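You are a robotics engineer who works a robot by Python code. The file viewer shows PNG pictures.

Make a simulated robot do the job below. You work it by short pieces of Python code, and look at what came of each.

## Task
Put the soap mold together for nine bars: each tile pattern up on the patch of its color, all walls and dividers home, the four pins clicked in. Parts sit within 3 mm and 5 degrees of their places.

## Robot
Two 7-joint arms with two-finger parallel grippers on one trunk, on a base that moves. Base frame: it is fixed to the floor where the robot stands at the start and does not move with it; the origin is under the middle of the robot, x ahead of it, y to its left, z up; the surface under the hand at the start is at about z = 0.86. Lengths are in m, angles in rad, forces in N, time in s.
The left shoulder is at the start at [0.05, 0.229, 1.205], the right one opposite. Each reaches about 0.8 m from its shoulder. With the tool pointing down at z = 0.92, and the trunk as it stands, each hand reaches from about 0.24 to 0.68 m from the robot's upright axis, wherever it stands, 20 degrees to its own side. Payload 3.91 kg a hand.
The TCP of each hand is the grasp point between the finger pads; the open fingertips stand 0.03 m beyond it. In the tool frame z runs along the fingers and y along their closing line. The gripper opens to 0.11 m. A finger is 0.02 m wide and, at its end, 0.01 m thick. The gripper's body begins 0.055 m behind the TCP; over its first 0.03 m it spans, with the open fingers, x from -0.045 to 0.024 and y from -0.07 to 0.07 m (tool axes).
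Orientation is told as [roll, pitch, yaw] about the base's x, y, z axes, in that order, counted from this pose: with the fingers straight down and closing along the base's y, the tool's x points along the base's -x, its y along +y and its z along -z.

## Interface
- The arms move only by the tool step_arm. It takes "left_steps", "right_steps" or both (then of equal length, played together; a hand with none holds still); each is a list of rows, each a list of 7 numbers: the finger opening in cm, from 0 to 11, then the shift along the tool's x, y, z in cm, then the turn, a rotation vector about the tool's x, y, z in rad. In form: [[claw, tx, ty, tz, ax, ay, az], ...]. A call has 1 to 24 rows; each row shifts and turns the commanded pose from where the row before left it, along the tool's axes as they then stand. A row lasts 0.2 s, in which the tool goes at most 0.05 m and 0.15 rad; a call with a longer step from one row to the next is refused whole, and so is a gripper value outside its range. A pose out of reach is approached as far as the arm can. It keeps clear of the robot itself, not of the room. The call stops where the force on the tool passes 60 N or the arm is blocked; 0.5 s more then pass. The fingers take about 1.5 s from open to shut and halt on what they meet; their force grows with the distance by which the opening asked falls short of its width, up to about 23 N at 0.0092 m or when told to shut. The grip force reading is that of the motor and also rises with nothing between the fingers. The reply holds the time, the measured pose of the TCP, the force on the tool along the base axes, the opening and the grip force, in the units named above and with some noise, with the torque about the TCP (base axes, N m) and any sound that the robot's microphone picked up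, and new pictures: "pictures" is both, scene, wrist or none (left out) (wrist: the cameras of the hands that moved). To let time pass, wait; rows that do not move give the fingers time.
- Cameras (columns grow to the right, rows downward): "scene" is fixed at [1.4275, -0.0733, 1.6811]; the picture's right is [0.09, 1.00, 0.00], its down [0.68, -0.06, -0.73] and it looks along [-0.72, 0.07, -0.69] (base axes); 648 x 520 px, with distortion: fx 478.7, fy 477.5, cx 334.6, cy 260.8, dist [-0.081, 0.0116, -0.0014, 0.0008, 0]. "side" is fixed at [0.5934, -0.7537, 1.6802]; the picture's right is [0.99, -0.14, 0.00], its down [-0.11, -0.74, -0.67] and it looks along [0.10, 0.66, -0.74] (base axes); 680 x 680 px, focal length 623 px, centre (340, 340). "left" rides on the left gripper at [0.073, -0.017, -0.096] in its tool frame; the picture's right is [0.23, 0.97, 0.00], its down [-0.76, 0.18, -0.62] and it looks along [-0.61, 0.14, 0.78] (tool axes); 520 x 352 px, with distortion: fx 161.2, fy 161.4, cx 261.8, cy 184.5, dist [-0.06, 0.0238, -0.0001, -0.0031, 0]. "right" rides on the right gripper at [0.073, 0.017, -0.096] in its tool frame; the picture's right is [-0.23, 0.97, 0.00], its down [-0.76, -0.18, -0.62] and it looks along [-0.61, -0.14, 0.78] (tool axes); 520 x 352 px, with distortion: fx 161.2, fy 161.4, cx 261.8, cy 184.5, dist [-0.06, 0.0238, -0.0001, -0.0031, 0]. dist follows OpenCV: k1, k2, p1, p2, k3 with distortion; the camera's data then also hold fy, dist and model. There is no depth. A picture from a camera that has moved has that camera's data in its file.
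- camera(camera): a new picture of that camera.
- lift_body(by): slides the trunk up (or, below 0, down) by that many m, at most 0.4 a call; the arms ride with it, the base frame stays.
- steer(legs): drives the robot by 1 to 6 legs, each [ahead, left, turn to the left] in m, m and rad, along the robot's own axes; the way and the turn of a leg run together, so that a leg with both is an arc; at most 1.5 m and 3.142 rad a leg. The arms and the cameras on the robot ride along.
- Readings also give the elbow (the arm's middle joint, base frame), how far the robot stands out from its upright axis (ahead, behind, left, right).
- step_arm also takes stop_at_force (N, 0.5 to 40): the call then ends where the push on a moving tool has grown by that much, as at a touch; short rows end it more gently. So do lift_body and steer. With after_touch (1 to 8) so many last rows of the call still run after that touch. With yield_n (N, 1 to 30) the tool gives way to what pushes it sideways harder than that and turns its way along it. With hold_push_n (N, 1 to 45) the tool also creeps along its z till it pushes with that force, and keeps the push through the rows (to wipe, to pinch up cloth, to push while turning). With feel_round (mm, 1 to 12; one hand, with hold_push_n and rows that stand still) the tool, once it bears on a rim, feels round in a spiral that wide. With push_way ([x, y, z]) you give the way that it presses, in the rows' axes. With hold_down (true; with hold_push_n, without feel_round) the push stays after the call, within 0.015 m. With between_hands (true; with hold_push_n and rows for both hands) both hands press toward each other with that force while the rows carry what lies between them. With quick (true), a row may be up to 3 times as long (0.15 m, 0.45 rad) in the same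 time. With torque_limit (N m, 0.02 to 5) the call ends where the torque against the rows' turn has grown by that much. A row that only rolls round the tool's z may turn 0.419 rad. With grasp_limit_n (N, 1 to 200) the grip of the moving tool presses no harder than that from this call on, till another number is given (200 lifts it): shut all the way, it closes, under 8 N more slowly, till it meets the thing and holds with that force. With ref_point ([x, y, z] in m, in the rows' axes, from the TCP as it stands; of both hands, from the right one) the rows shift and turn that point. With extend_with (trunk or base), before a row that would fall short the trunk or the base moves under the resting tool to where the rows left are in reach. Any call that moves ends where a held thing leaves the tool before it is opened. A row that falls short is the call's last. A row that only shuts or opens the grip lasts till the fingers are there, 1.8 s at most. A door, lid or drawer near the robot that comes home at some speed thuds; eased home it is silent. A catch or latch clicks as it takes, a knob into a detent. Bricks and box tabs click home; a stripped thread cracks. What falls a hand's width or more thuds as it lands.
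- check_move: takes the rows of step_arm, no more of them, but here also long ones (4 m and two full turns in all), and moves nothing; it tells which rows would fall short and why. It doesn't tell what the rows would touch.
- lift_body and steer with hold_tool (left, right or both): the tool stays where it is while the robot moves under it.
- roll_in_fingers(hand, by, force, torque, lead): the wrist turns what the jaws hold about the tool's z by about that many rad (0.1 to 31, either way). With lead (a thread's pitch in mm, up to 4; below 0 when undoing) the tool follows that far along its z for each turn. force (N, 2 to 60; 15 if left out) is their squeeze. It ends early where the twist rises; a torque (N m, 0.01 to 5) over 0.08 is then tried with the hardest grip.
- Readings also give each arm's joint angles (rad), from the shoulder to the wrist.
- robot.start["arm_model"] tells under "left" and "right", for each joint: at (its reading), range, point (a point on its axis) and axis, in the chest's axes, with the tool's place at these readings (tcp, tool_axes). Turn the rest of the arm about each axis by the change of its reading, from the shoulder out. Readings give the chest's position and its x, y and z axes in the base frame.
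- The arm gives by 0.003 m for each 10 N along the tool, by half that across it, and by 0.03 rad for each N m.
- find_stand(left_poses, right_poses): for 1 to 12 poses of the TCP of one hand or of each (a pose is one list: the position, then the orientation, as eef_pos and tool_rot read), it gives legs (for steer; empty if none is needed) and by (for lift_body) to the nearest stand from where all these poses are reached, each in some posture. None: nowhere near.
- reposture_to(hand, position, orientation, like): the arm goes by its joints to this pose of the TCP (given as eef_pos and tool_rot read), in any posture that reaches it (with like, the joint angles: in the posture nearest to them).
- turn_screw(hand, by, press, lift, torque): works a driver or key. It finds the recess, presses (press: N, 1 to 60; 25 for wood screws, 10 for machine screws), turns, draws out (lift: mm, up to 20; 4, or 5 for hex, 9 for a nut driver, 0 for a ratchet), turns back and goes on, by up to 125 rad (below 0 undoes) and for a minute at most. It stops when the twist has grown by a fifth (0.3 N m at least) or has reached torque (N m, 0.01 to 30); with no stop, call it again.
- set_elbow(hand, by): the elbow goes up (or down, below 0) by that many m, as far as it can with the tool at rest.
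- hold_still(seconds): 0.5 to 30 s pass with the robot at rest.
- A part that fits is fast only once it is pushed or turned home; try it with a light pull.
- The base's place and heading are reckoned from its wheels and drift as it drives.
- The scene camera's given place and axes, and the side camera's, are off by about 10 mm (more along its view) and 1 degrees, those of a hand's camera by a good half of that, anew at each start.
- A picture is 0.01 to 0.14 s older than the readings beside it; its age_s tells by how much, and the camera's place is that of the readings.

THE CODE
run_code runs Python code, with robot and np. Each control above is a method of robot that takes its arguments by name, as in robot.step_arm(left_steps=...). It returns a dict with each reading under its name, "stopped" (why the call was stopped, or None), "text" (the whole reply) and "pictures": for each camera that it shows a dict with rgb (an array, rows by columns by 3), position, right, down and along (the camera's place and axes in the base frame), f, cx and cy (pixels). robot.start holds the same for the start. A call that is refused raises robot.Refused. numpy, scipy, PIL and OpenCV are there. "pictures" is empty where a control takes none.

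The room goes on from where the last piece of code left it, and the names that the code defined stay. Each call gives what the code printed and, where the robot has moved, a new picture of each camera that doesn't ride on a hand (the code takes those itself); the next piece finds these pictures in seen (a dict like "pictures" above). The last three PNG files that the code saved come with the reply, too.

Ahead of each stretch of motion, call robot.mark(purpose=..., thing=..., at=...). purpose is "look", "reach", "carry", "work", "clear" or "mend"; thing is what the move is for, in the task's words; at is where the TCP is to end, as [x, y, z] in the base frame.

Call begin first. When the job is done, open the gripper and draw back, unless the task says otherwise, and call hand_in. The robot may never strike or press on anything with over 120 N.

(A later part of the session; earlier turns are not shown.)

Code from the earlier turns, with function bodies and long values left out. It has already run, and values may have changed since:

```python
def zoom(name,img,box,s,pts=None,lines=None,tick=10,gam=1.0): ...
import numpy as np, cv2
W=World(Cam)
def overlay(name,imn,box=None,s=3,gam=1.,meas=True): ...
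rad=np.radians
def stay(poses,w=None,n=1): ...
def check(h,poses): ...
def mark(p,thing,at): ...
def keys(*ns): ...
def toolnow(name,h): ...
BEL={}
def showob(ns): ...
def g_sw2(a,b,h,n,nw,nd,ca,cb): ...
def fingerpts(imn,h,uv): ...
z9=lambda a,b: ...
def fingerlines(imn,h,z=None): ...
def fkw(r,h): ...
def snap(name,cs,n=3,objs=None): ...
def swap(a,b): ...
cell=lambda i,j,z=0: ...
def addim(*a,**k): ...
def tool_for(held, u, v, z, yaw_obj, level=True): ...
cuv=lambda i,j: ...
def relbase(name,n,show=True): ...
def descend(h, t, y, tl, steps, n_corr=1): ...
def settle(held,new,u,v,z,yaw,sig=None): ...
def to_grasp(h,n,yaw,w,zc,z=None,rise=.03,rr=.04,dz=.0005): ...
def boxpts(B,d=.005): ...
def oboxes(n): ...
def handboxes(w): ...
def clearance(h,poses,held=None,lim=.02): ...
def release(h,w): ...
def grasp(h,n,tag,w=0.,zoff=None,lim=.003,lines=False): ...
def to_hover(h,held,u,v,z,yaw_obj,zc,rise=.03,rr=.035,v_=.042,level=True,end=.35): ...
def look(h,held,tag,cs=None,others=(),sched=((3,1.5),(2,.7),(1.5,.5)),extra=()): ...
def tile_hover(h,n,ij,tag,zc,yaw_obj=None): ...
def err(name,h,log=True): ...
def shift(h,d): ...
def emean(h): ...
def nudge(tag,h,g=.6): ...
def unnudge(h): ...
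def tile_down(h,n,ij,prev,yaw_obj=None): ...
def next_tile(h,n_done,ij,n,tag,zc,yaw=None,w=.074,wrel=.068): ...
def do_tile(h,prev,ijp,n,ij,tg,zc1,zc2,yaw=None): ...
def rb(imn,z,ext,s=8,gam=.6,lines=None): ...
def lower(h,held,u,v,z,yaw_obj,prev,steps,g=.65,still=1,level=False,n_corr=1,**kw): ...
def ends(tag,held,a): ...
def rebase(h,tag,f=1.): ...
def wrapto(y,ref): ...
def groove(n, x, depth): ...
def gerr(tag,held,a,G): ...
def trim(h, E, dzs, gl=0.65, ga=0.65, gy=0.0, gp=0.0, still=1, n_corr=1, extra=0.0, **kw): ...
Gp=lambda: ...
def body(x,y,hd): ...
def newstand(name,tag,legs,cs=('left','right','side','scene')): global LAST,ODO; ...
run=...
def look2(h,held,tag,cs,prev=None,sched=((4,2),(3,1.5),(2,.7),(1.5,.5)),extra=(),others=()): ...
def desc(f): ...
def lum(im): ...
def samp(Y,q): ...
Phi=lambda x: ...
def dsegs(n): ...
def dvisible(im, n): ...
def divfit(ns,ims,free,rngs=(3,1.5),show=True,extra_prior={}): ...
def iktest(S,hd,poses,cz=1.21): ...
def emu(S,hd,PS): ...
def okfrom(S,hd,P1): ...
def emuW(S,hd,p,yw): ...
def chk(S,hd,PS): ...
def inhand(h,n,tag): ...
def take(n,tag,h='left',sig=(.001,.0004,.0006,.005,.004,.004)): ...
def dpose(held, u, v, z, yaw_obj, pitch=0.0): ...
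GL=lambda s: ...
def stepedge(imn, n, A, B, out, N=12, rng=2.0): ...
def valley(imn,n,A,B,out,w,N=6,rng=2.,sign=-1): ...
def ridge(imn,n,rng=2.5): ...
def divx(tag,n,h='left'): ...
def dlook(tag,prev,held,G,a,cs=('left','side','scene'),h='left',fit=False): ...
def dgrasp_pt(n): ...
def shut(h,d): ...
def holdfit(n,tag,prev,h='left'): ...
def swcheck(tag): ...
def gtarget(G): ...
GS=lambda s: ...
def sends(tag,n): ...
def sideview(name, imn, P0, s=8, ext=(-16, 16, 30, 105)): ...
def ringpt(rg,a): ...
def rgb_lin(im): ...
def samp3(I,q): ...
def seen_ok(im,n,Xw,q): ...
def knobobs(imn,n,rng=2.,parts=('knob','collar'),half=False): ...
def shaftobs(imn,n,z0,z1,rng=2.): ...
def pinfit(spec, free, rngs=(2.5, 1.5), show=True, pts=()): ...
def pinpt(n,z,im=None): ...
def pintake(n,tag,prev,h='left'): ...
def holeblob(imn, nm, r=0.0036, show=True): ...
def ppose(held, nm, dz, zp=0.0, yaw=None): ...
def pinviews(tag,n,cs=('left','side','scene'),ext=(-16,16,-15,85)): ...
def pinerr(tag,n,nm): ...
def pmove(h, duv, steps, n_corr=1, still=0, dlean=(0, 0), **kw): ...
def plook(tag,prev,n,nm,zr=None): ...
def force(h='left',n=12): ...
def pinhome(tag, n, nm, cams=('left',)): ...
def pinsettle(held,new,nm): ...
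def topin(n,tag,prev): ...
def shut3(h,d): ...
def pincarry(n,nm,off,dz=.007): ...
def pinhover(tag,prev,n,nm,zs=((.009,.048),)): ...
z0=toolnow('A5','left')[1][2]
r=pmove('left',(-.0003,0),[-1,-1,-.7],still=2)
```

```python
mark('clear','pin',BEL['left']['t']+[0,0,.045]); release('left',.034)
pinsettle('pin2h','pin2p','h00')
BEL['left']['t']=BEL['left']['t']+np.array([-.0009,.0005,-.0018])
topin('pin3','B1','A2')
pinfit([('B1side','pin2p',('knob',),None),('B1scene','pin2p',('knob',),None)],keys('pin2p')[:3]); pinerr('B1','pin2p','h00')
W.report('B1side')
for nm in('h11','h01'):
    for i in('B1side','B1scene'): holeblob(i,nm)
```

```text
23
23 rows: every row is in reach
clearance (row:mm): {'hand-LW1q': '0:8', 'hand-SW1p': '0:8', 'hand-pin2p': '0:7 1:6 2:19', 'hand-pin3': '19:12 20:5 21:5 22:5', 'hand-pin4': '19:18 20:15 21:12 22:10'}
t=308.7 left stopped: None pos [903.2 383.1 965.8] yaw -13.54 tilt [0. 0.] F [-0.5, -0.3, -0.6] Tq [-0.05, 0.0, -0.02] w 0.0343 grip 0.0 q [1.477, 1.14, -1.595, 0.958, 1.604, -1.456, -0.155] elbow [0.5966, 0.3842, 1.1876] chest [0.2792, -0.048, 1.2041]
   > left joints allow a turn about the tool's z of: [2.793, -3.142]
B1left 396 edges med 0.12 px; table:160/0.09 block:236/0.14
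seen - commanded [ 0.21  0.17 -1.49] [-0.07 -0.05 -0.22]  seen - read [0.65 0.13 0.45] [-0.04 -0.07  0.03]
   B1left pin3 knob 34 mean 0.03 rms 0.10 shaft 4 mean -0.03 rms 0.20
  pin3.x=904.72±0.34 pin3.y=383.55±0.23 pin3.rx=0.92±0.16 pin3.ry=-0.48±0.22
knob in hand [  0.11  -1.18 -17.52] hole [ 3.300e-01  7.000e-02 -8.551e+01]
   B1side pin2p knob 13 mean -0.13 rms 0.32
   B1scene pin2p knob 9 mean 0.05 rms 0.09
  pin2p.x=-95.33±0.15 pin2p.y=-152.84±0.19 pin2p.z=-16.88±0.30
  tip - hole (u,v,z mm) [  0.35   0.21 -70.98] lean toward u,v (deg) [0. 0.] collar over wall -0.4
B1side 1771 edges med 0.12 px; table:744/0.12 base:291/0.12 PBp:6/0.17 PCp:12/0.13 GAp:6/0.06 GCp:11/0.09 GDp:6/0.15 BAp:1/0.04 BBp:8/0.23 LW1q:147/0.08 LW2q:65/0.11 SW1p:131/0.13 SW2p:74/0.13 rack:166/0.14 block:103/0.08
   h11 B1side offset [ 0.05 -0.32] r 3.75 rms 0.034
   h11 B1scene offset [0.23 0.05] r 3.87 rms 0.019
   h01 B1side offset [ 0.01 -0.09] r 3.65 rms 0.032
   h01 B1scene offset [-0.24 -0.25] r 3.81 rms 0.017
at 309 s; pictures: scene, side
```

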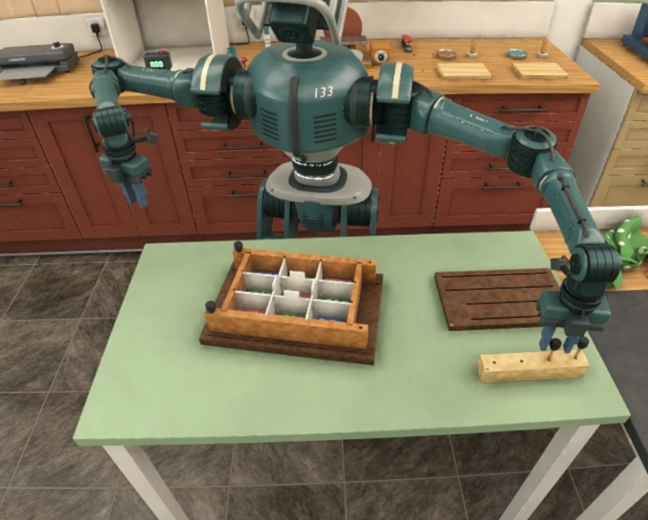

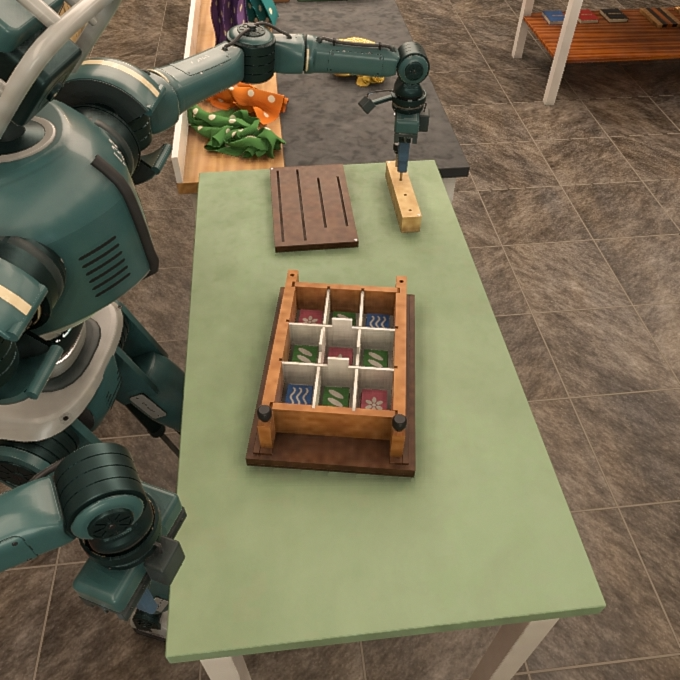

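```python
shut3('left',(0,0,.002)); pintake('pin3','B2','B1')
t,p=pincarry('pin3h','h01',(.0003,.0002,0),dz=.0075)
```

```text
t=309.4 left stopped: None pos [904.2 382.8 969.1] yaw -13.54 tilt [0. 0.] F [0.2, 0.5, 0.2] Tq [-0.02, 0.02, 0.0] w 0.0195 grip 22.7 q [1.482, 1.141, -1.593, 0.96, 1.602, -1.463, -0.155] elbow [0.5965, 0.3881, 1.1879] chest [0.2792, -0.048, 1.2041]
   > left joints allow a turn about the tool's z of: [2.793, -3.142]
B2left 398 edges med 0.11 px; table:158/0.09 block:240/0.13
seen - commanded [ 0.35  0.03 -1.35] [-0.05 -0.06 -0.24]  seen - read [ 0.1   0.28 -0.52] [-0.03 -0.06  0.03]
pin3h [   0.22    0.   -109.65] [ 0.   -0.18  0.  ] sd [0. 0. 0. 0. 0. 0.]
   B2left pin3h shaft 4 mean -0.04 rms 0.00
   B2scene pin3h shaft 5 mean -0.08 rms 0.06
   B2side pin3h shaft 4 mean 0.06 rms 0.02
  pin3h.x=0.32±0.41 pin3h.y=0.04±0.28 pin3h.z=-109.65±0.50 pin3h.rx=-0.04±0.30 pin3h.ry=-0.11±0.42
19 [0.63473723 0.06274582 1.05191654] [ 3.77136628e-02  1.10632491e-01 -1.59514069e-15]
19 rows: every row is in reach
clearance (row:mm): {'hand-pin4': '0:18', 'held-table': '0:4 1:13', 'held-block': '0:-19 1:-20 2:-10 3:15', 'held-LW1q': '16:13 17:5 18:1', 'held-SW2p': '16:20 17:15 18:14'}
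at 309 s; pictures: scene, side
```

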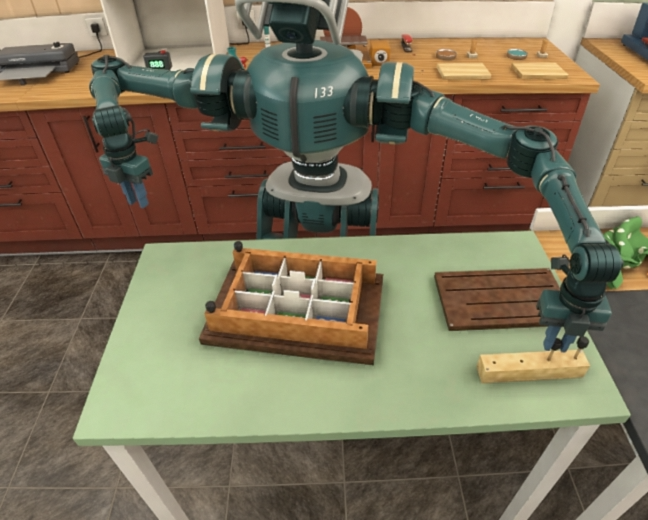

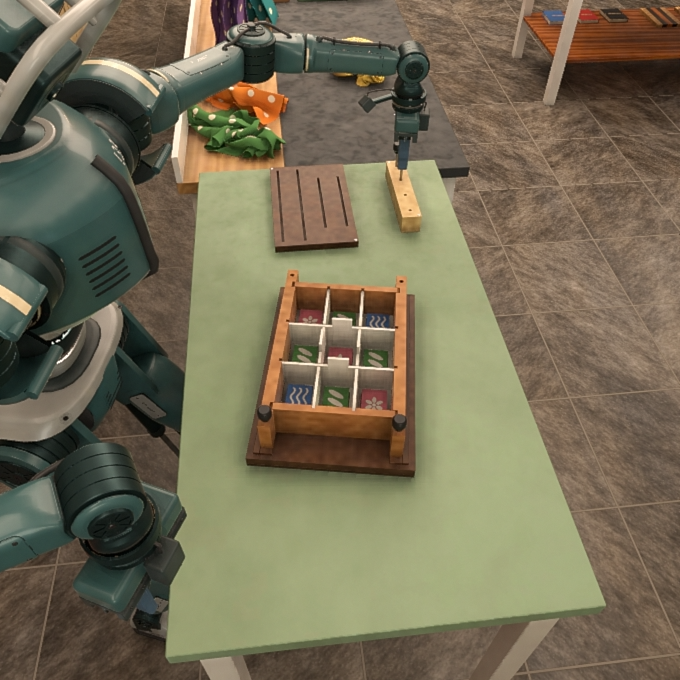

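```python
q=p[-1]; check('left',[p[4],q,(q[0]-[0,0,.09],*q[1:])])
mark('carry','pin',t-[0,0,.078]); run('left',stay(p,n=2))
tip,ax=pinhover('B3','A3','pin3h','h01')
```

```text
3 rows: every row is in reach
t=313.7 left stopped: None pos [ 633.4   63.9 1050.3] yaw -13.54 tilt [0. 0.] F [-0.6, 0.6, -0.1] Tq [0.02, 0.01, -0.01] w 0.0195 grip 23.2 q [1.691, 1.035, -1.543, 2.382, 1.707, -1.614, 1.381] elbow [0.6199, 0.3648, 1.2235] chest [0.2773, -0.049, 1.2015]
   > left joints allow a turn about the tool's z of: [4.363, -1.571]
B3left 766 edges med 0.09 px; table:33/0.05 base:128/0.24 PAp:3/0.15 PCp:7/0.06 GCp:3/0.14 GDp:4/0.30 BAp:10/0.20 LW1q:220/0.06 LW2q:13/0.12 SW1p:104/0.06 SW2p:7/0.07 rack:159/0.07 block:75/0.14
seen - commanded [-0.93  0.24 -1.26] [-0.16 -0.16 -0.25]  seen - read [ 0.28 -0.91  0.67] [-0.05 -0.03  0.04]
   B3left pin3h shaft 7 mean 0.05 rms 0.37
   B3scene pin3h shaft 11 mean 0.14 rms 0.07
   B3side pin3h shaft 12 mean -0.01 rms 0.12
  pin3h.x=0.46±0.27 pin3h.y=-0.15±0.23 pin3h.z=-109.65±0.20 pin3h.rx=-0.48±0.37 pin3h.ry=-0.47±0.45
pin3h B3left elevation 60
pin3h B3side elevation 38
pin3h B3scene elevation 39
  tip - hole (u,v,z mm) [-0.25 -0.07  6.24] lean toward u,v (deg) [-0.56  0.56] collar over wall 76.8
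at 314 s; pictures: scene, side, z1.png
```

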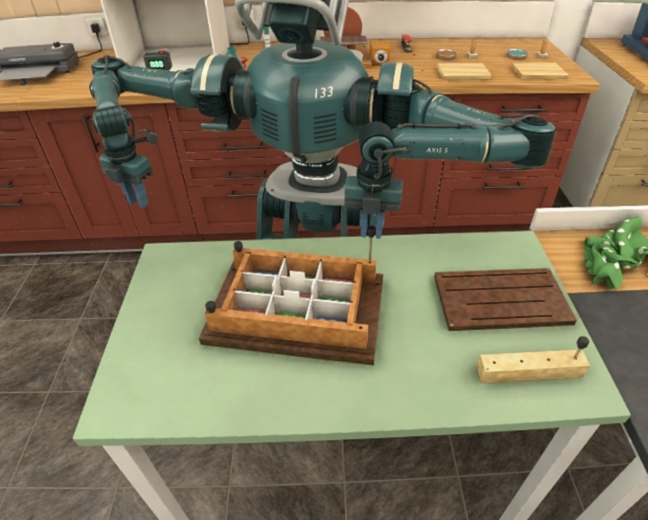

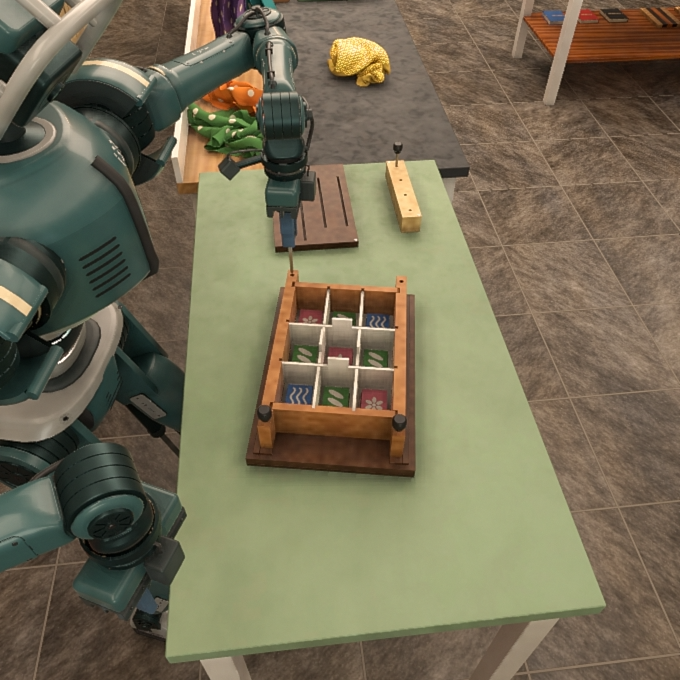

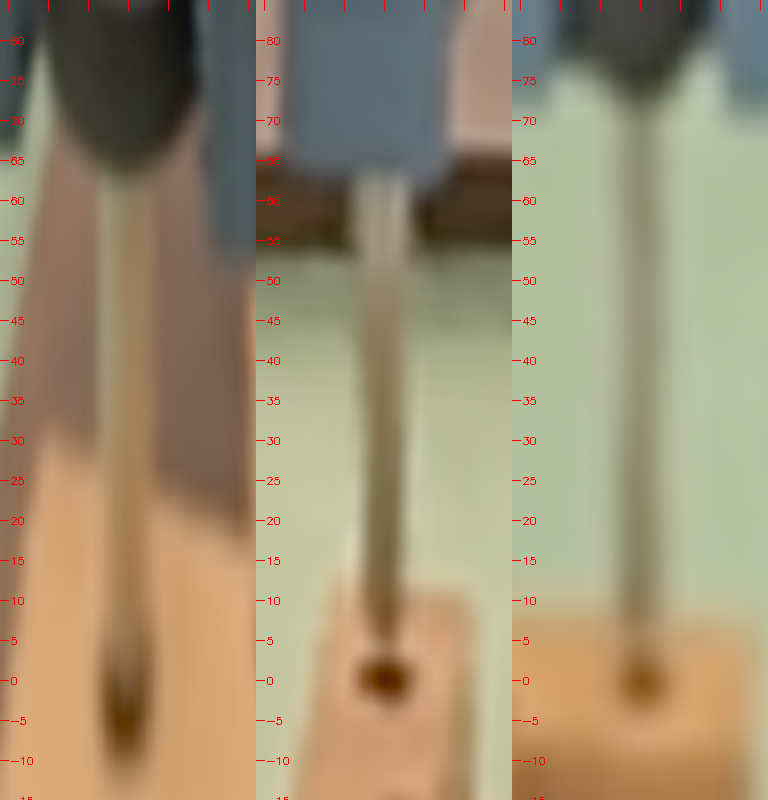

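```python
pmove('left',(.0002,0),[1.6,1.5,1.3,1,1,1.5,2,3,4,5,5,4],n_corr=2,dlean=(rad(.3),rad(-.2)),stop_at_force=3.5)
tip,ax=plook('B4','B3','pin3h','h01')
```

```text
t=316.5 left stopped: None pos [ 634.8   61.9 1019.1] yaw -13.42 tilt [-0.11  0.4 ] F [0.3, 0.0, -0.7] Tq [0.01, 0.01, -0.01] w 0.0195 grip 23.1 q [1.618, 1.033, -1.59, 2.381, 1.609, -1.567, 1.375] elbow [0.6204, 0.3609, 1.21] chest [0.2773, -0.049, 1.2015]
   > left joints allow a turn about the tool's z of: [4.363, -1.571]
B4left 779 edges med 0.11 px; table:25/0.05 base:221/0.21 PCp:7/0.12 GCp:2/0.23 GDp:2/0.29 BAp:10/0.11 LW1q:214/0.07 LW2q:5/0.05 SW1p:74/0.12 SW2p:6/0.05 rack:163/0.08 block:50/0.17
seen - commanded [-0.2  -0.19 -0.78] [-0.33  0.09 -0.25]  seen - read [ 0.35 -0.08  1.12] [ 0.01 -0.03 -0.03]
   left shaft residual px [-0.15 -0.4  -0.85]
   side shaft residual px [-0.15 -0.3  -0.25 -0.25]
   scene shaft residual px [0.05 0.15 0.15 0.15 0.2  0.2 ]
  tip - hole (u,v,z mm) [  0.36  -0.71 -24.18] lean toward u,v (deg) [-0.05  0.58] collar over wall 46.4
at 317 s; pictures: scene, side
```

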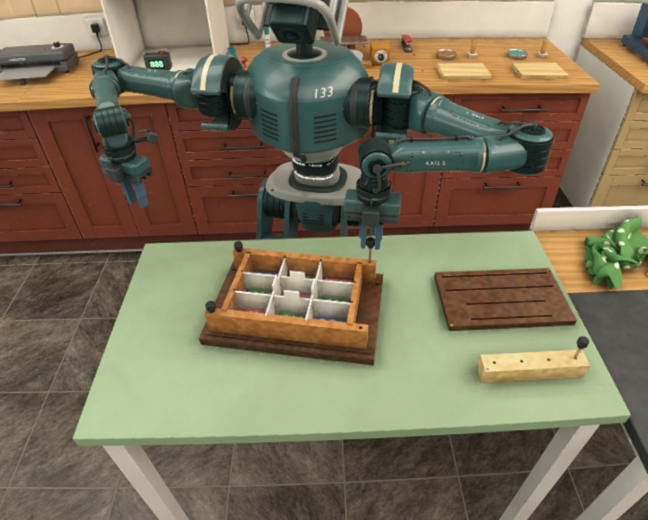

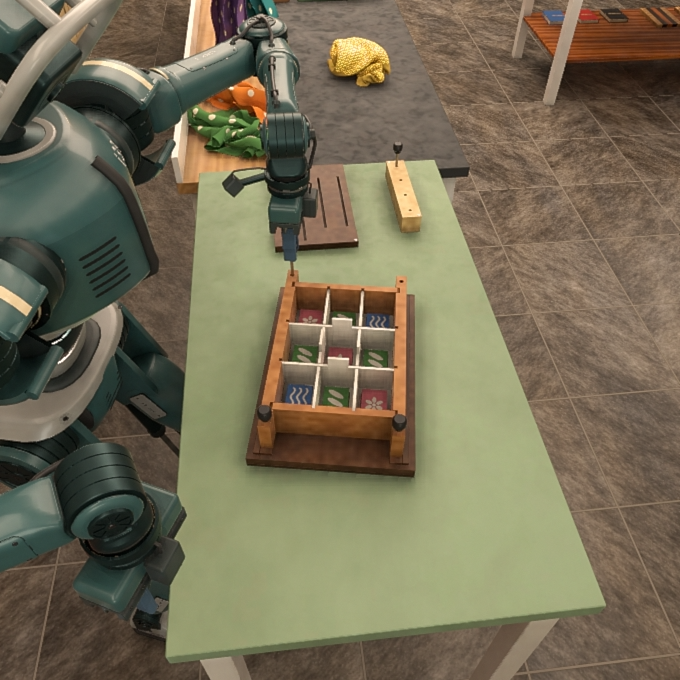

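```python
mark('work','pin',BEL['left']['t']-[0,0,.046])
r=pmove('left',(-.0001,.0001),[4,5,5,5,5,5,5,4,3,2,2,1.5,1.3,1.2,1.1,1,1,1,1,1,1],stop_at_force=19); print('heard',r.get('heard'))
look2('left',None,'B5',['left','side','scene'],'B4'); pinerr('B5','pin3h','h01')
zoom('z1.png',W.im['B5left']['img'],(215,110,305,200),8,gam=.7)
```

```text
t=321.1 left stopped: stopped in row 21 (left hand): the force on the tool changed by as much as was asked; the commanded pose now lies on the row's line, as far along as the tool got pos [634.5  62.9 972.2] yaw -13.71 tilt [-0.11  0.17] F [-1.2, 0.9, -0.8] Tq [-0.03, -0.05, -0.01] w 0.0194 grip 23.5 q [1.501, 1.03, -1.66, 2.374, 1.442, -1.494, 1.377] elbow [0.6214, 0.361, 1.1881] chest [0.2773, -0.049, 1.2013]
   > left joints allow a turn about the tool's z of: [4.363, -1.571]
   > heard: snap
   > stopped in row 21 (left hand): the force on the tool changed by as much as was asked; the commanded pose now lies on the row's line, as far along as the tool got
heard snap
B5left 761 edges med 0.11 px; table:29/0.11 base:218/0.18 PBp:2/0.61 PCp:6/0.13 LW1q:187/0.06 LW2q:13/0.14 SW1p:17/0.28 rack:257/0.10 block:32/0.14
seen - commanded [-0.03  0.11  0.42] [-0.32 -0.21 -0.38]  seen - read [ 0.83 -0.53  0.66] [ 0.07 -0.1   0.04]
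  tip - hole (u,v,z mm) [  0.88  -0.13 -71.79] lean toward u,v (deg) [-0.34  0.51] collar over wall -1.2
at 321 s; pictures: scene, side, z1.png
```

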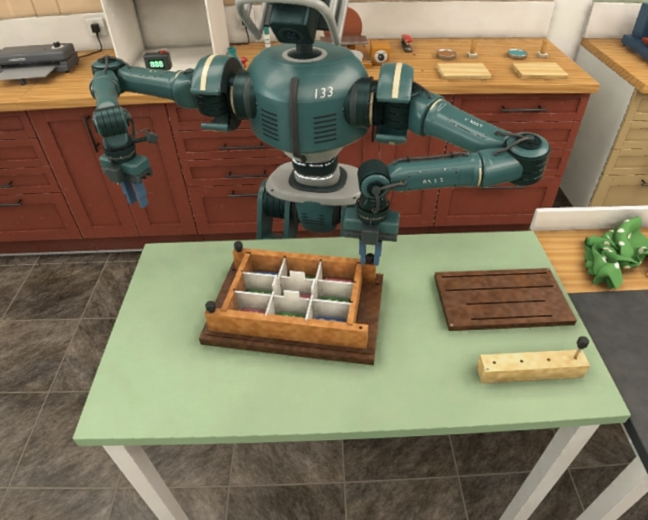

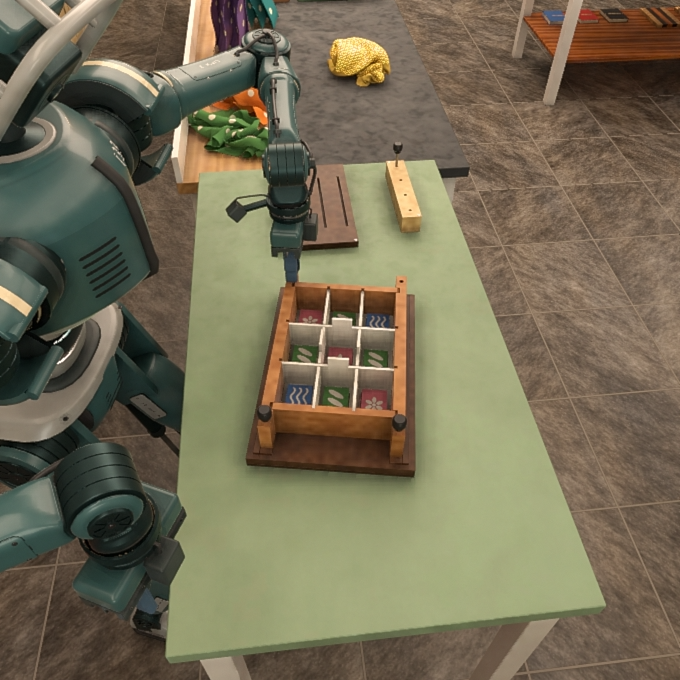

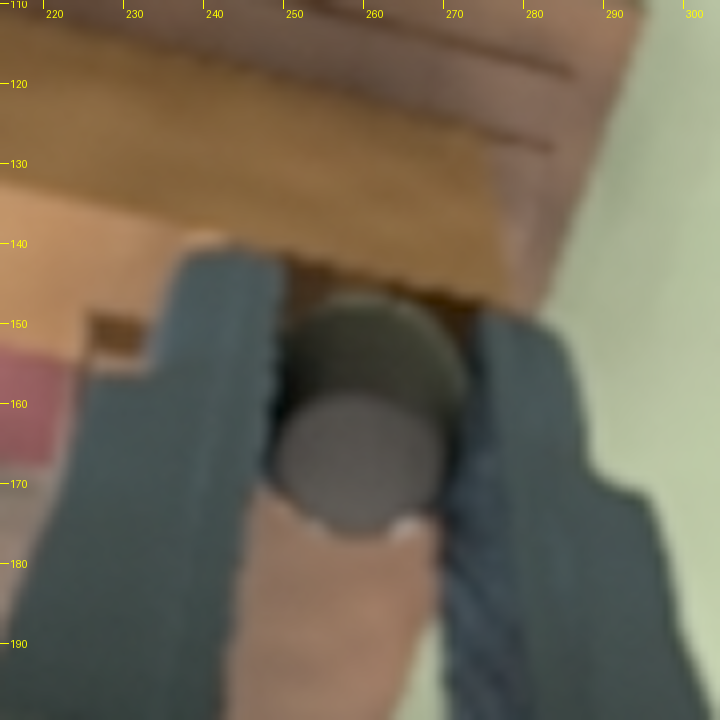

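```python
z0=toolnow('B5','left')[1][2]
r=pmove('left',(-.0003,0),[-1,-.8,-.5],still=2)
look2('left',None,'B6',['left','side','scene'],'B5'); print('hand rose by %.2f mm'%((toolnow('B6','left')[1][2]-z0)*1e3))
```

```text
t=322.2 left stopped: None pos [634.3  63.1 972.4] yaw -13.82 tilt [-0.17  0.29] F [1.2, 0.7, -9.9] Tq [-0.02, -0.01, -0.01] w 0.0194 grip 23.3 q [1.501, 1.03, -1.658, 2.377, 1.442, -1.494, 1.377] elbow [0.6197, 0.3599, 1.1879] chest [0.2777, -0.0489, 1.2014]
   > left joints allow a turn about the tool's z of: [4.363, -1.571]
B6left 784 edges med 0.11 px; table:28/0.15 base:224/0.18 PBp:3/0.54 PCp:6/0.06 LW1q:200/0.06 LW2q:12/0.11 SW1p:19/0.15 rack:260/0.11 block:32/0.11
seen - commanded [ 0.09  0.3  -1.77] [-0.38 -0.15 -0.4 ]  seen - read [ 0.84 -0.48  0.56] [ 0.05 -0.13  0.1 ]
hand rose by 0.10 mm
at 322 s; pictures: scene, side
```

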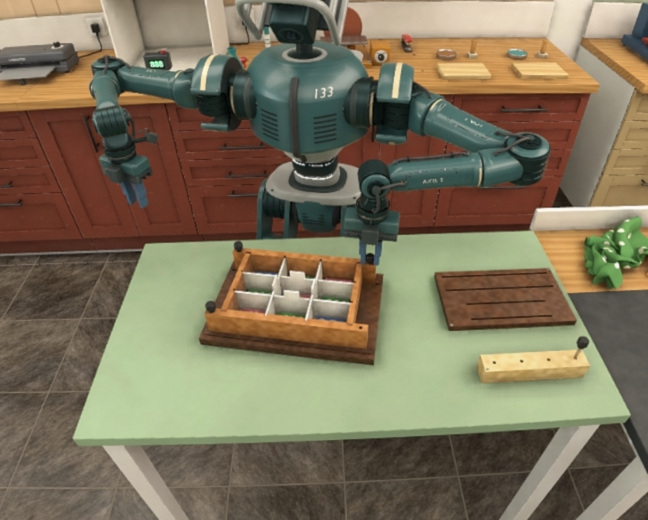

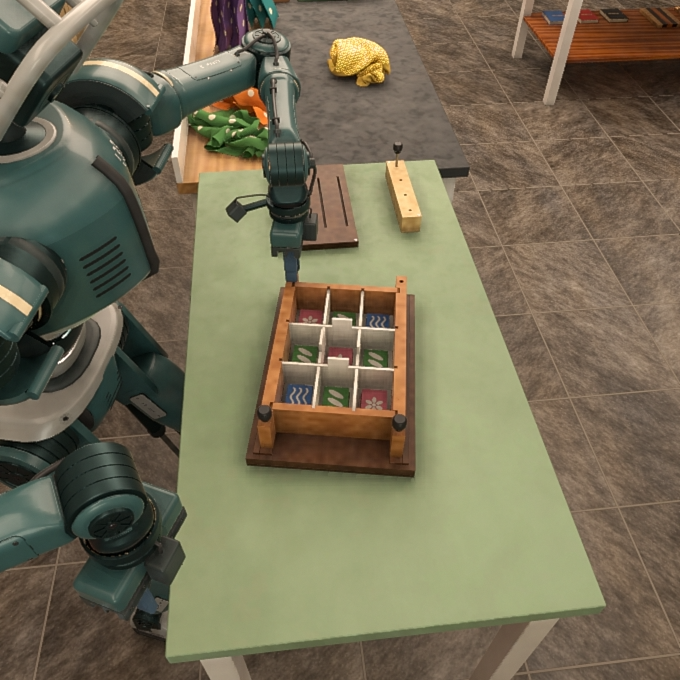

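```python
mark('clear','pin',BEL['left']['t']+[0,0,.045]); release('left',.034)
pinsettle('pin3h','pin3p','h01')
BEL['left']['t']=BEL['left']['t']+np.array([.0003,.0002,-.0008])
topin('pin4','C1','B2')
pinfit([('C1side','pin3p',('knob',),None),('C1scene','pin3p',('knob',),None)],keys('pin3p')[:3]); pinerr('C1','pin3p','h01')
W.report('C1side')
for i in('C1side','C1scene'): holeblob(i,'h11')
```

```text
18
18 rows: every row is in reach
clearance (row:mm): {'hand-LW1q': '0:6 1:19', 'hand-SW2p': '0:6 1:19', 'hand-pin3p': '0:7 1:6 2:17', 'hand-pin4': '14:10 15:4 16:4 17:4'}
t=327.1 left stopped: None pos [907.1 438.6 969.1] yaw -13.08 tilt [-0.29 -0.23] F [-1.3, -0.5, -0.5] Tq [0.02, -0.03, 0.0] w 0.0344 grip 0.0 q [1.436, 1.101, -1.508, 0.702, 1.583, -1.487, -0.368] elbow [0.6029, 0.3761, 1.1817] chest [0.279, -0.0486, 1.2033]
   > left joints allow a turn about the tool's z of: [2.618, -3.316]
C1left 402 edges med 0.15 px; table:140/0.16 block:262/0.14
seen - commanded [0.4  0.82 0.99] [-0.45 -0.14  0.18]  seen - read [-0.48  0.43  0.01] [-0.08 -0.03  0.03]
   C1left pin4 knob 33 mean 0.08 rms 0.14 shaft 4 mean -0.27 rms 0.30
  pin4.x=906.39±0.35 pin4.y=438.59±0.39 pin4.rx=0.97±0.26 pin4.ry=-0.29±0.22
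knob in hand [ -0.19  -1.96 -20.02] hole [ -0.4   -0.28 -87.99]
   C1side pin3p knob 15 mean -0.03 rms 0.14
   C1scene pin3p knob 9 mean -0.01 rms 0.11
  pin3p.x=-95.64±0.18 pin3p.y=152.91±0.22 pin3p.z=-16.18±0.27
  tip - hole (u,v,z mm) [  0.31   0.11 -70.28] lean toward u,v (deg) [0. 0.] collar over wall 0.3
C1side 1789 edges med 0.11 px; table:753/0.12 base:289/0.12 PBp:6/0.20 PCp:12/0.12 GAp:7/0.05 GCp:11/0.13 GDp:5/0.03 BAp:1/0.22 BBp:8/0.27 LW1q:146/0.08 LW2q:69/0.10 SW1p:131/0.13 SW2p:74/0.12 rack:166/0.14 block:111/0.07
   h11 C1side offset [ 0.02 -0.38] r 3.82 rms 0.034
   h11 C1scene offset [ 0.27 -0.06] r 3.94 rms 0.021
at 327 s; pictures: scene, side
```

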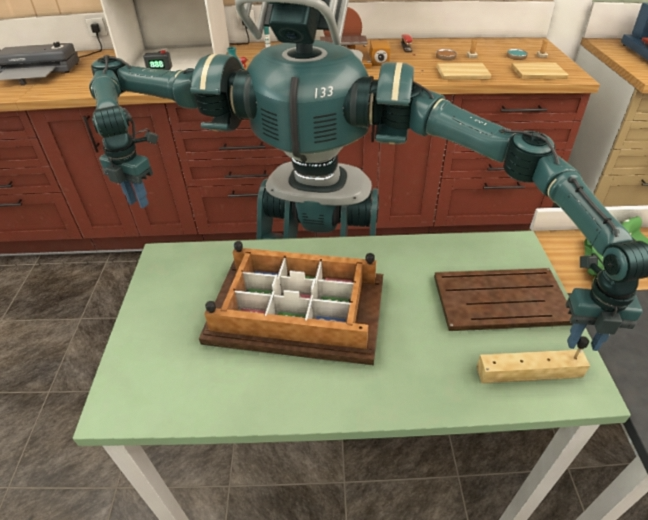

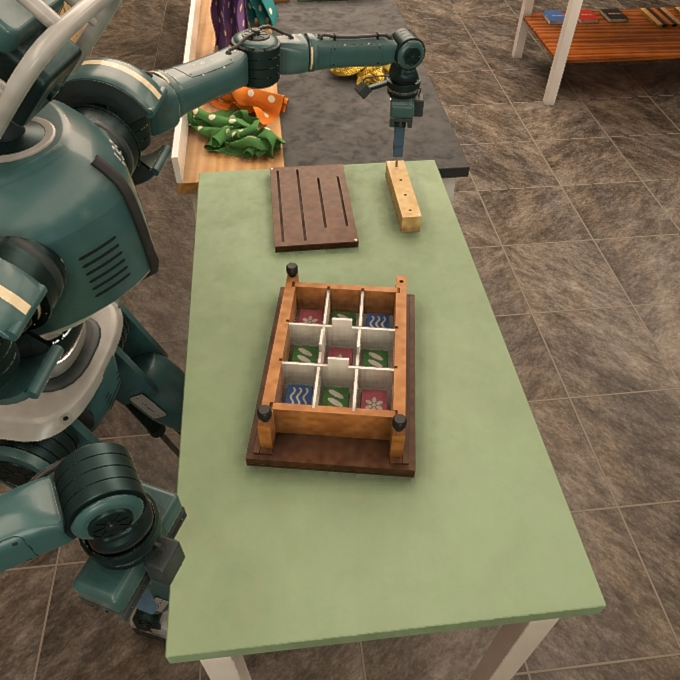

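```python
shut3('left',(0,-.0006,0)); pintake('pin4','C2','C1')
t,p=pincarry('pin4h','h11',(.0005,0,0),dz=.0075)
q=p[-1]; check('left',[p[4],q,(q[0]-[0,0,.09],*q[1:])])
```

```text
t=328.1 left stopped: None pos [906.5 437.9 968.7] yaw -13.19 tilt [-0.29 -0.23] F [-0.2, -0.1, -0.2] Tq [0.03, 0.0, 0.05] w 0.0196 grip 22.7 q [1.436, 1.103, -1.508, 0.709, 1.583, -1.485, -0.363] elbow [0.6048, 0.3783, 1.1821] chest [0.279, -0.0486, 1.2033]
   > left joints allow a turn about the tool's z of: [2.618, -3.316]
C2left 421 edges med 0.16 px; table:153/0.17 block:268/0.14
seen - commanded [0.78 0.24 0.38] [-0.45 -0.16  0.14]  seen - read [ 0.32  0.12 -0.32] [-0.09 -0.04  0.07]
pin4h [  -1.      0.   -109.37] [0.   0.19 0.  ] sd [0. 0. 0. 0. 0. 0.]
   C2left pin4h shaft 4 mean -0.03 rms 0.16
   C2scene pin4h shaft 4 mean -0.10 rms 0.02
   C2side pin4h shaft 3 mean 0.10 rms 0.01
  pin4h.x=-0.28±0.44 pin4h.y=0.30±0.29 pin4h.z=-109.37±0.50 pin4h.rx=-0.01±0.30 pin4h.ry=0.40±0.45
20 [0.82115953 0.01846751 1.0517414 ] [ 1.05840601e-02 -4.00859031e-01 -2.10319572e-15]
20 rows: every row is in reach
clearance (row:mm): {'held-table': '0:2 1:11', 'held-block': '0:-19 1:-19 2:-14 3:9', 'held-LW2q': '17:12 18:5 19:1', 'held-SW2p': '17:19 18:14 19:14'}
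3 rows: every row is in reach
at 328 s; pictures: scene, side
```

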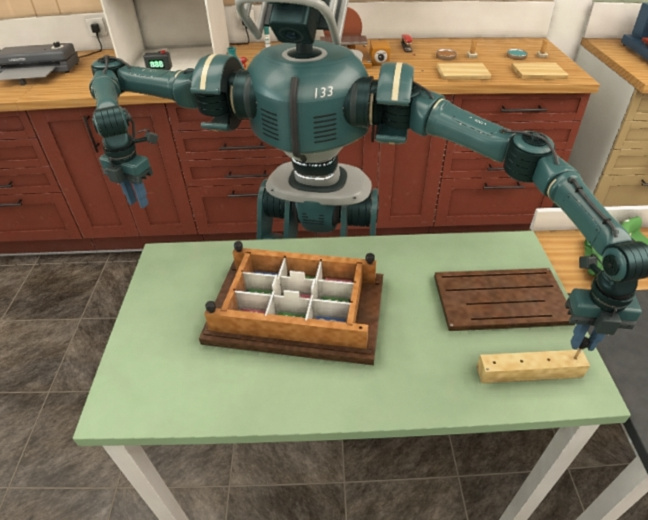

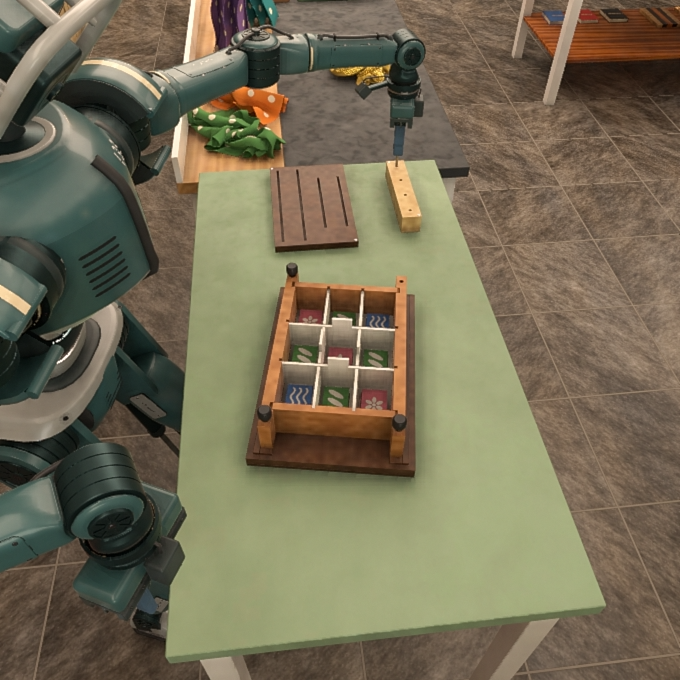

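```python
mark('carry','pin',t-[0,0,.078]); run('left',stay(p,n=2))
tip,ax=pinhover('C3','B3','pin4h','h11')
overlay('o1.png','C3left',(60,0,420,230),3,meas=False)
```

```text
t=332.6 left stopped: None pos [ 820.3   17.3 1054.2] yaw -13.14 tilt [-0.11 -0.69] F [0.4, 0.1, 0.2] Tq [0.01, 0.0, -0.01] w 0.0196 grip 22.9 q [1.656, 0.73, -1.56, 1.609, 1.63, -1.627, 0.916] elbow [0.6688, 0.2802, 1.224] chest [0.2784, -0.0492, 1.2034]
   > left joints allow a turn about the tool's z of: [3.84, -2.094]
C3left 897 edges med 0.11 px; table:151/0.12 base:65/0.15 PAp:22/0.26 GBp:33/0.20 GCp:6/0.59 BBp:35/0.14 LW2q:255/0.08 SW2p:36/0.12 rack:116/0.12 block:178/0.14
seen - commanded [-0.37 -1.06  2.96] [-0.21 -0.23  0.1 ]  seen - read [ 0.41 -0.    0.68] [ 0.01 -0.07  0.01]
   C3left pin4h shaft 11 mean -0.07 rms 0.08
   C3scene pin4h shaft 12 mean -0.16 rms 0.09
   C3side pin4h shaft 12 mean 0.01 rms 0.08
  pin4h.x=0.16±0.25 pin4h.y=0.82±0.20 pin4h.z=-109.37±0.20 pin4h.rx=0.07±0.27 pin4h.ry=0.37±0.39
pin4h C3left elevation 59
pin4h C3side elevation 39
pin4h C3scene elevation 47
  tip - hole (u,v,z mm) [ 1.3  -0.76 10.46] lean toward u,v (deg) [-0.3   0.07] collar over wall 81.1
at 333 s; pictures: scene, side, z1.png, o1.png
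```

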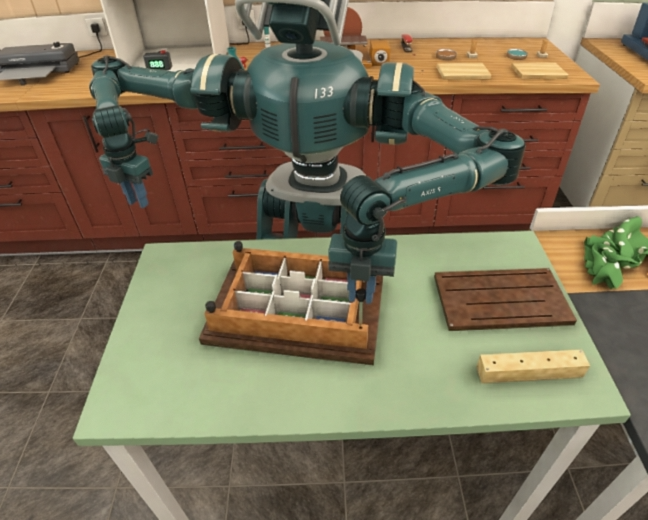

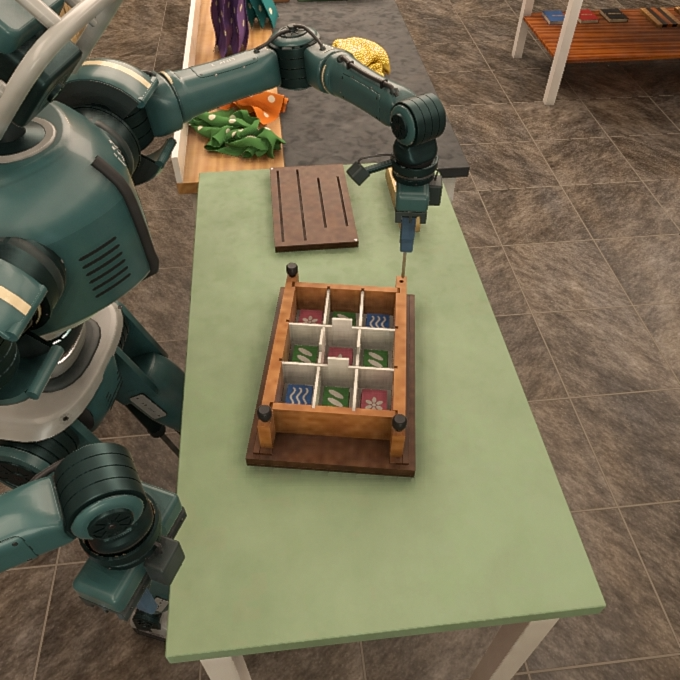

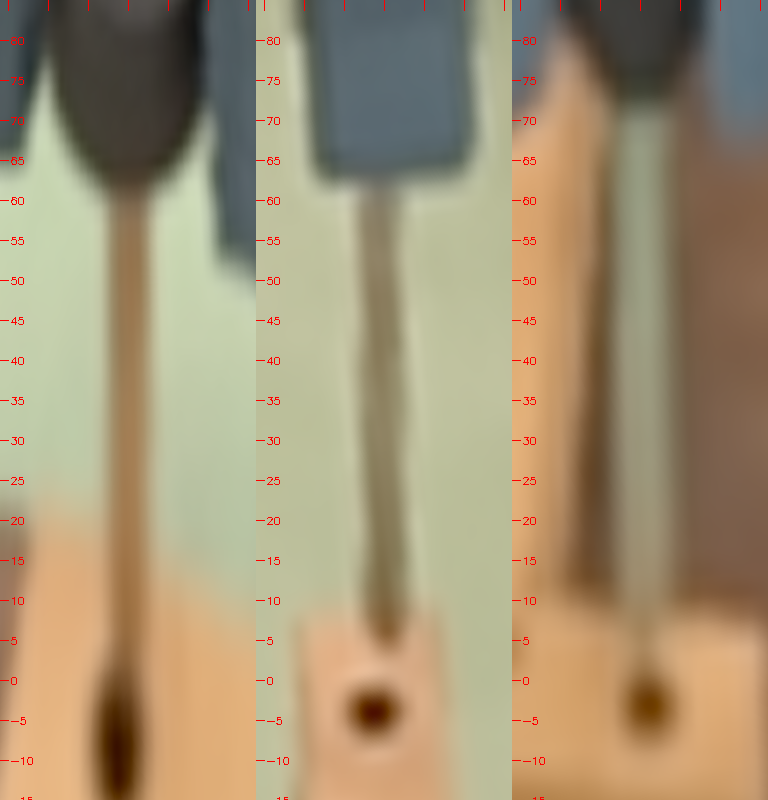

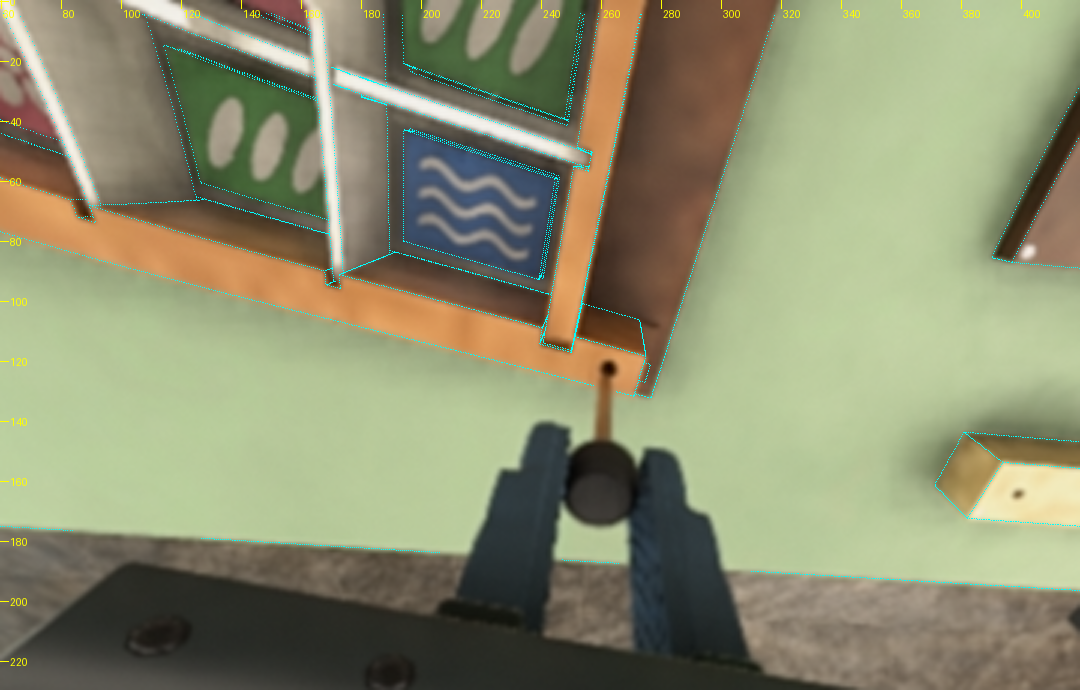

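```python
pmove('left',(-.0012,.0007),[2.5,2.5,1.8,1.2,1,1,1,1.5,2,3,4,5,4,3],n_corr=2,dlean=(rad(.2),0),stop_at_force=3.5)
tip,ax=plook('C4','C3','pin4h','h11')
```

```text
t=335.7 left stopped: None pos [ 819.3   19.  1022. ] yaw -13.14 tilt [-0.06 -0.57] F [0.9, 0.5, 0.2] Tq [-0.01, 0.02, 0.0] w 0.0196 grip 22.9 q [1.595, 0.738, -1.578, 1.627, 1.581, -1.571, 0.922] elbow [0.6693, 0.2843, 1.2102] chest [0.2784, -0.0492, 1.2034]
   > left joints allow a turn about the tool's z of: [3.84, -2.094]
C4left 836 edges med 0.11 px; table:129/0.12 base:60/0.15 PAp:11/0.36 GBp:21/0.36 GCp:5/0.37 BBp:38/0.25 LW2q:240/0.08 SW2p:42/0.10 rack:110/0.08 block:180/0.13
seen - commanded [-1.03 -0.66  4.04] [-0.23 -0.45  0.07]  seen - read [ 0.13 -0.47  0.56] [-0.07 -0.1  -0.05]
   left shaft residual px [-0.35 -0.3  -0.25 -0.25 -0.25]
   side shaft residual px [-0.05  0.1   0.15  0.2 ]
   scene shaft residual px [ 0.1  -0.1  -0.05 -0.05 -0.05  0.05]
  tip - hole (u,v,z mm) [ -0.25   0.23 -21.95] lean toward u,v (deg) [-0.32  0.04] collar over wall 48.6
at 336 s; pictures: scene, side
```

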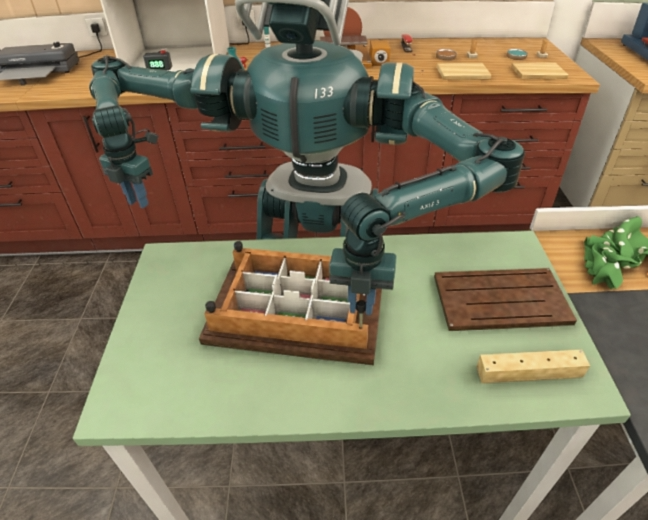

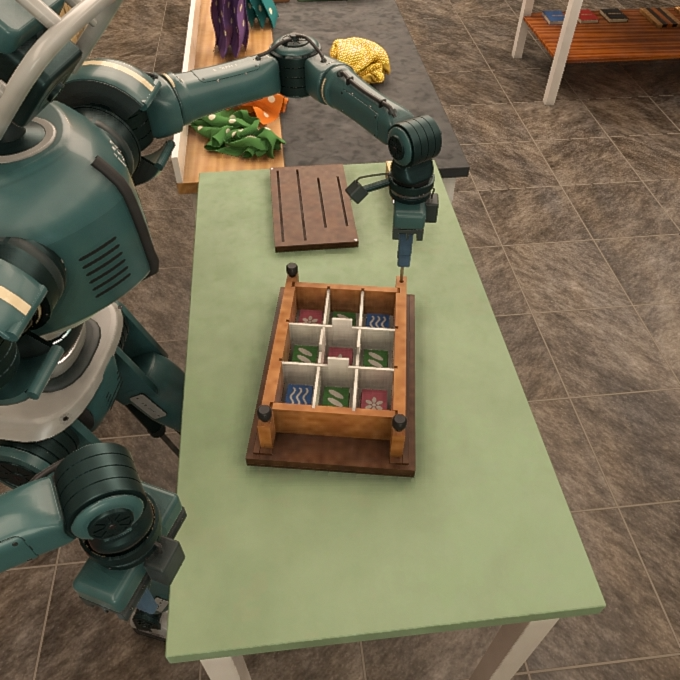

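```python
mark('work','pin',BEL['left']['t']-[0,0,.045])
r=pmove('left',(.0001,0),[4,5,5,5,5,5,5,5,3.5,2.5,2,1.5,1.5,1.3,1.2,1.2,1.2,1.2,1.2,1.2,1.2],stop_at_force=19); print('heard',r.get('heard'))
look2('left',None,'C5',['left','side','scene'],'C4'); pinerr('C5','pin4h','h11')
zoom('z1.png',W.im['C5left']['img'],(215,110,305,200),8,gam=.7)
```

```text
t=340.5 left stopped: stopped in row 21 (left hand): the force on the tool changed by as much as was asked; the commanded pose now lies on the row's line, as far along as the tool got pos [820.8  19.5 973.9] yaw -13.54 tilt [-0.17 -0.4 ] F [-0.8, -0.2, 0.2] Tq [-0.03, -0.01, -0.03] w 0.0196 grip 22.8 q [1.52, 0.73, -1.623, 1.606, 1.527, -1.48, 0.904] elbow [0.672, 0.2825, 1.1892] chest [0.2783, -0.0492, 1.2039]
   > left joints allow a turn about the tool's z of: [3.84, -2.094]
   > heard: snap
   > stopped in row 21 (left hand): the force on the tool changed by as much as was asked; the commanded pose now lies on the row's line, as far along as the tool got
heard snap
C5left 821 edges med 0.12 px; table:91/0.10 base:137/0.24 GBp:22/0.27 GCp:1/0.38 BBp:51/0.10 LW2q:237/0.09 SW2p:31/0.18 rack:89/0.11 block:162/0.12
seen - commanded [ 0.47 -0.73 -0.49] [-0.23 -0.21 -0.42]  seen - read [ 0.03 -1.   -0.14] [-0.03 -0.09 -0.07]
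  tip - hole (u,v,z mm) [  0.91   0.42 -70.83] lean toward u,v (deg) [-0.09  0.08] collar over wall -0.2
at 340 s; pictures: scene, side, z1.png
```

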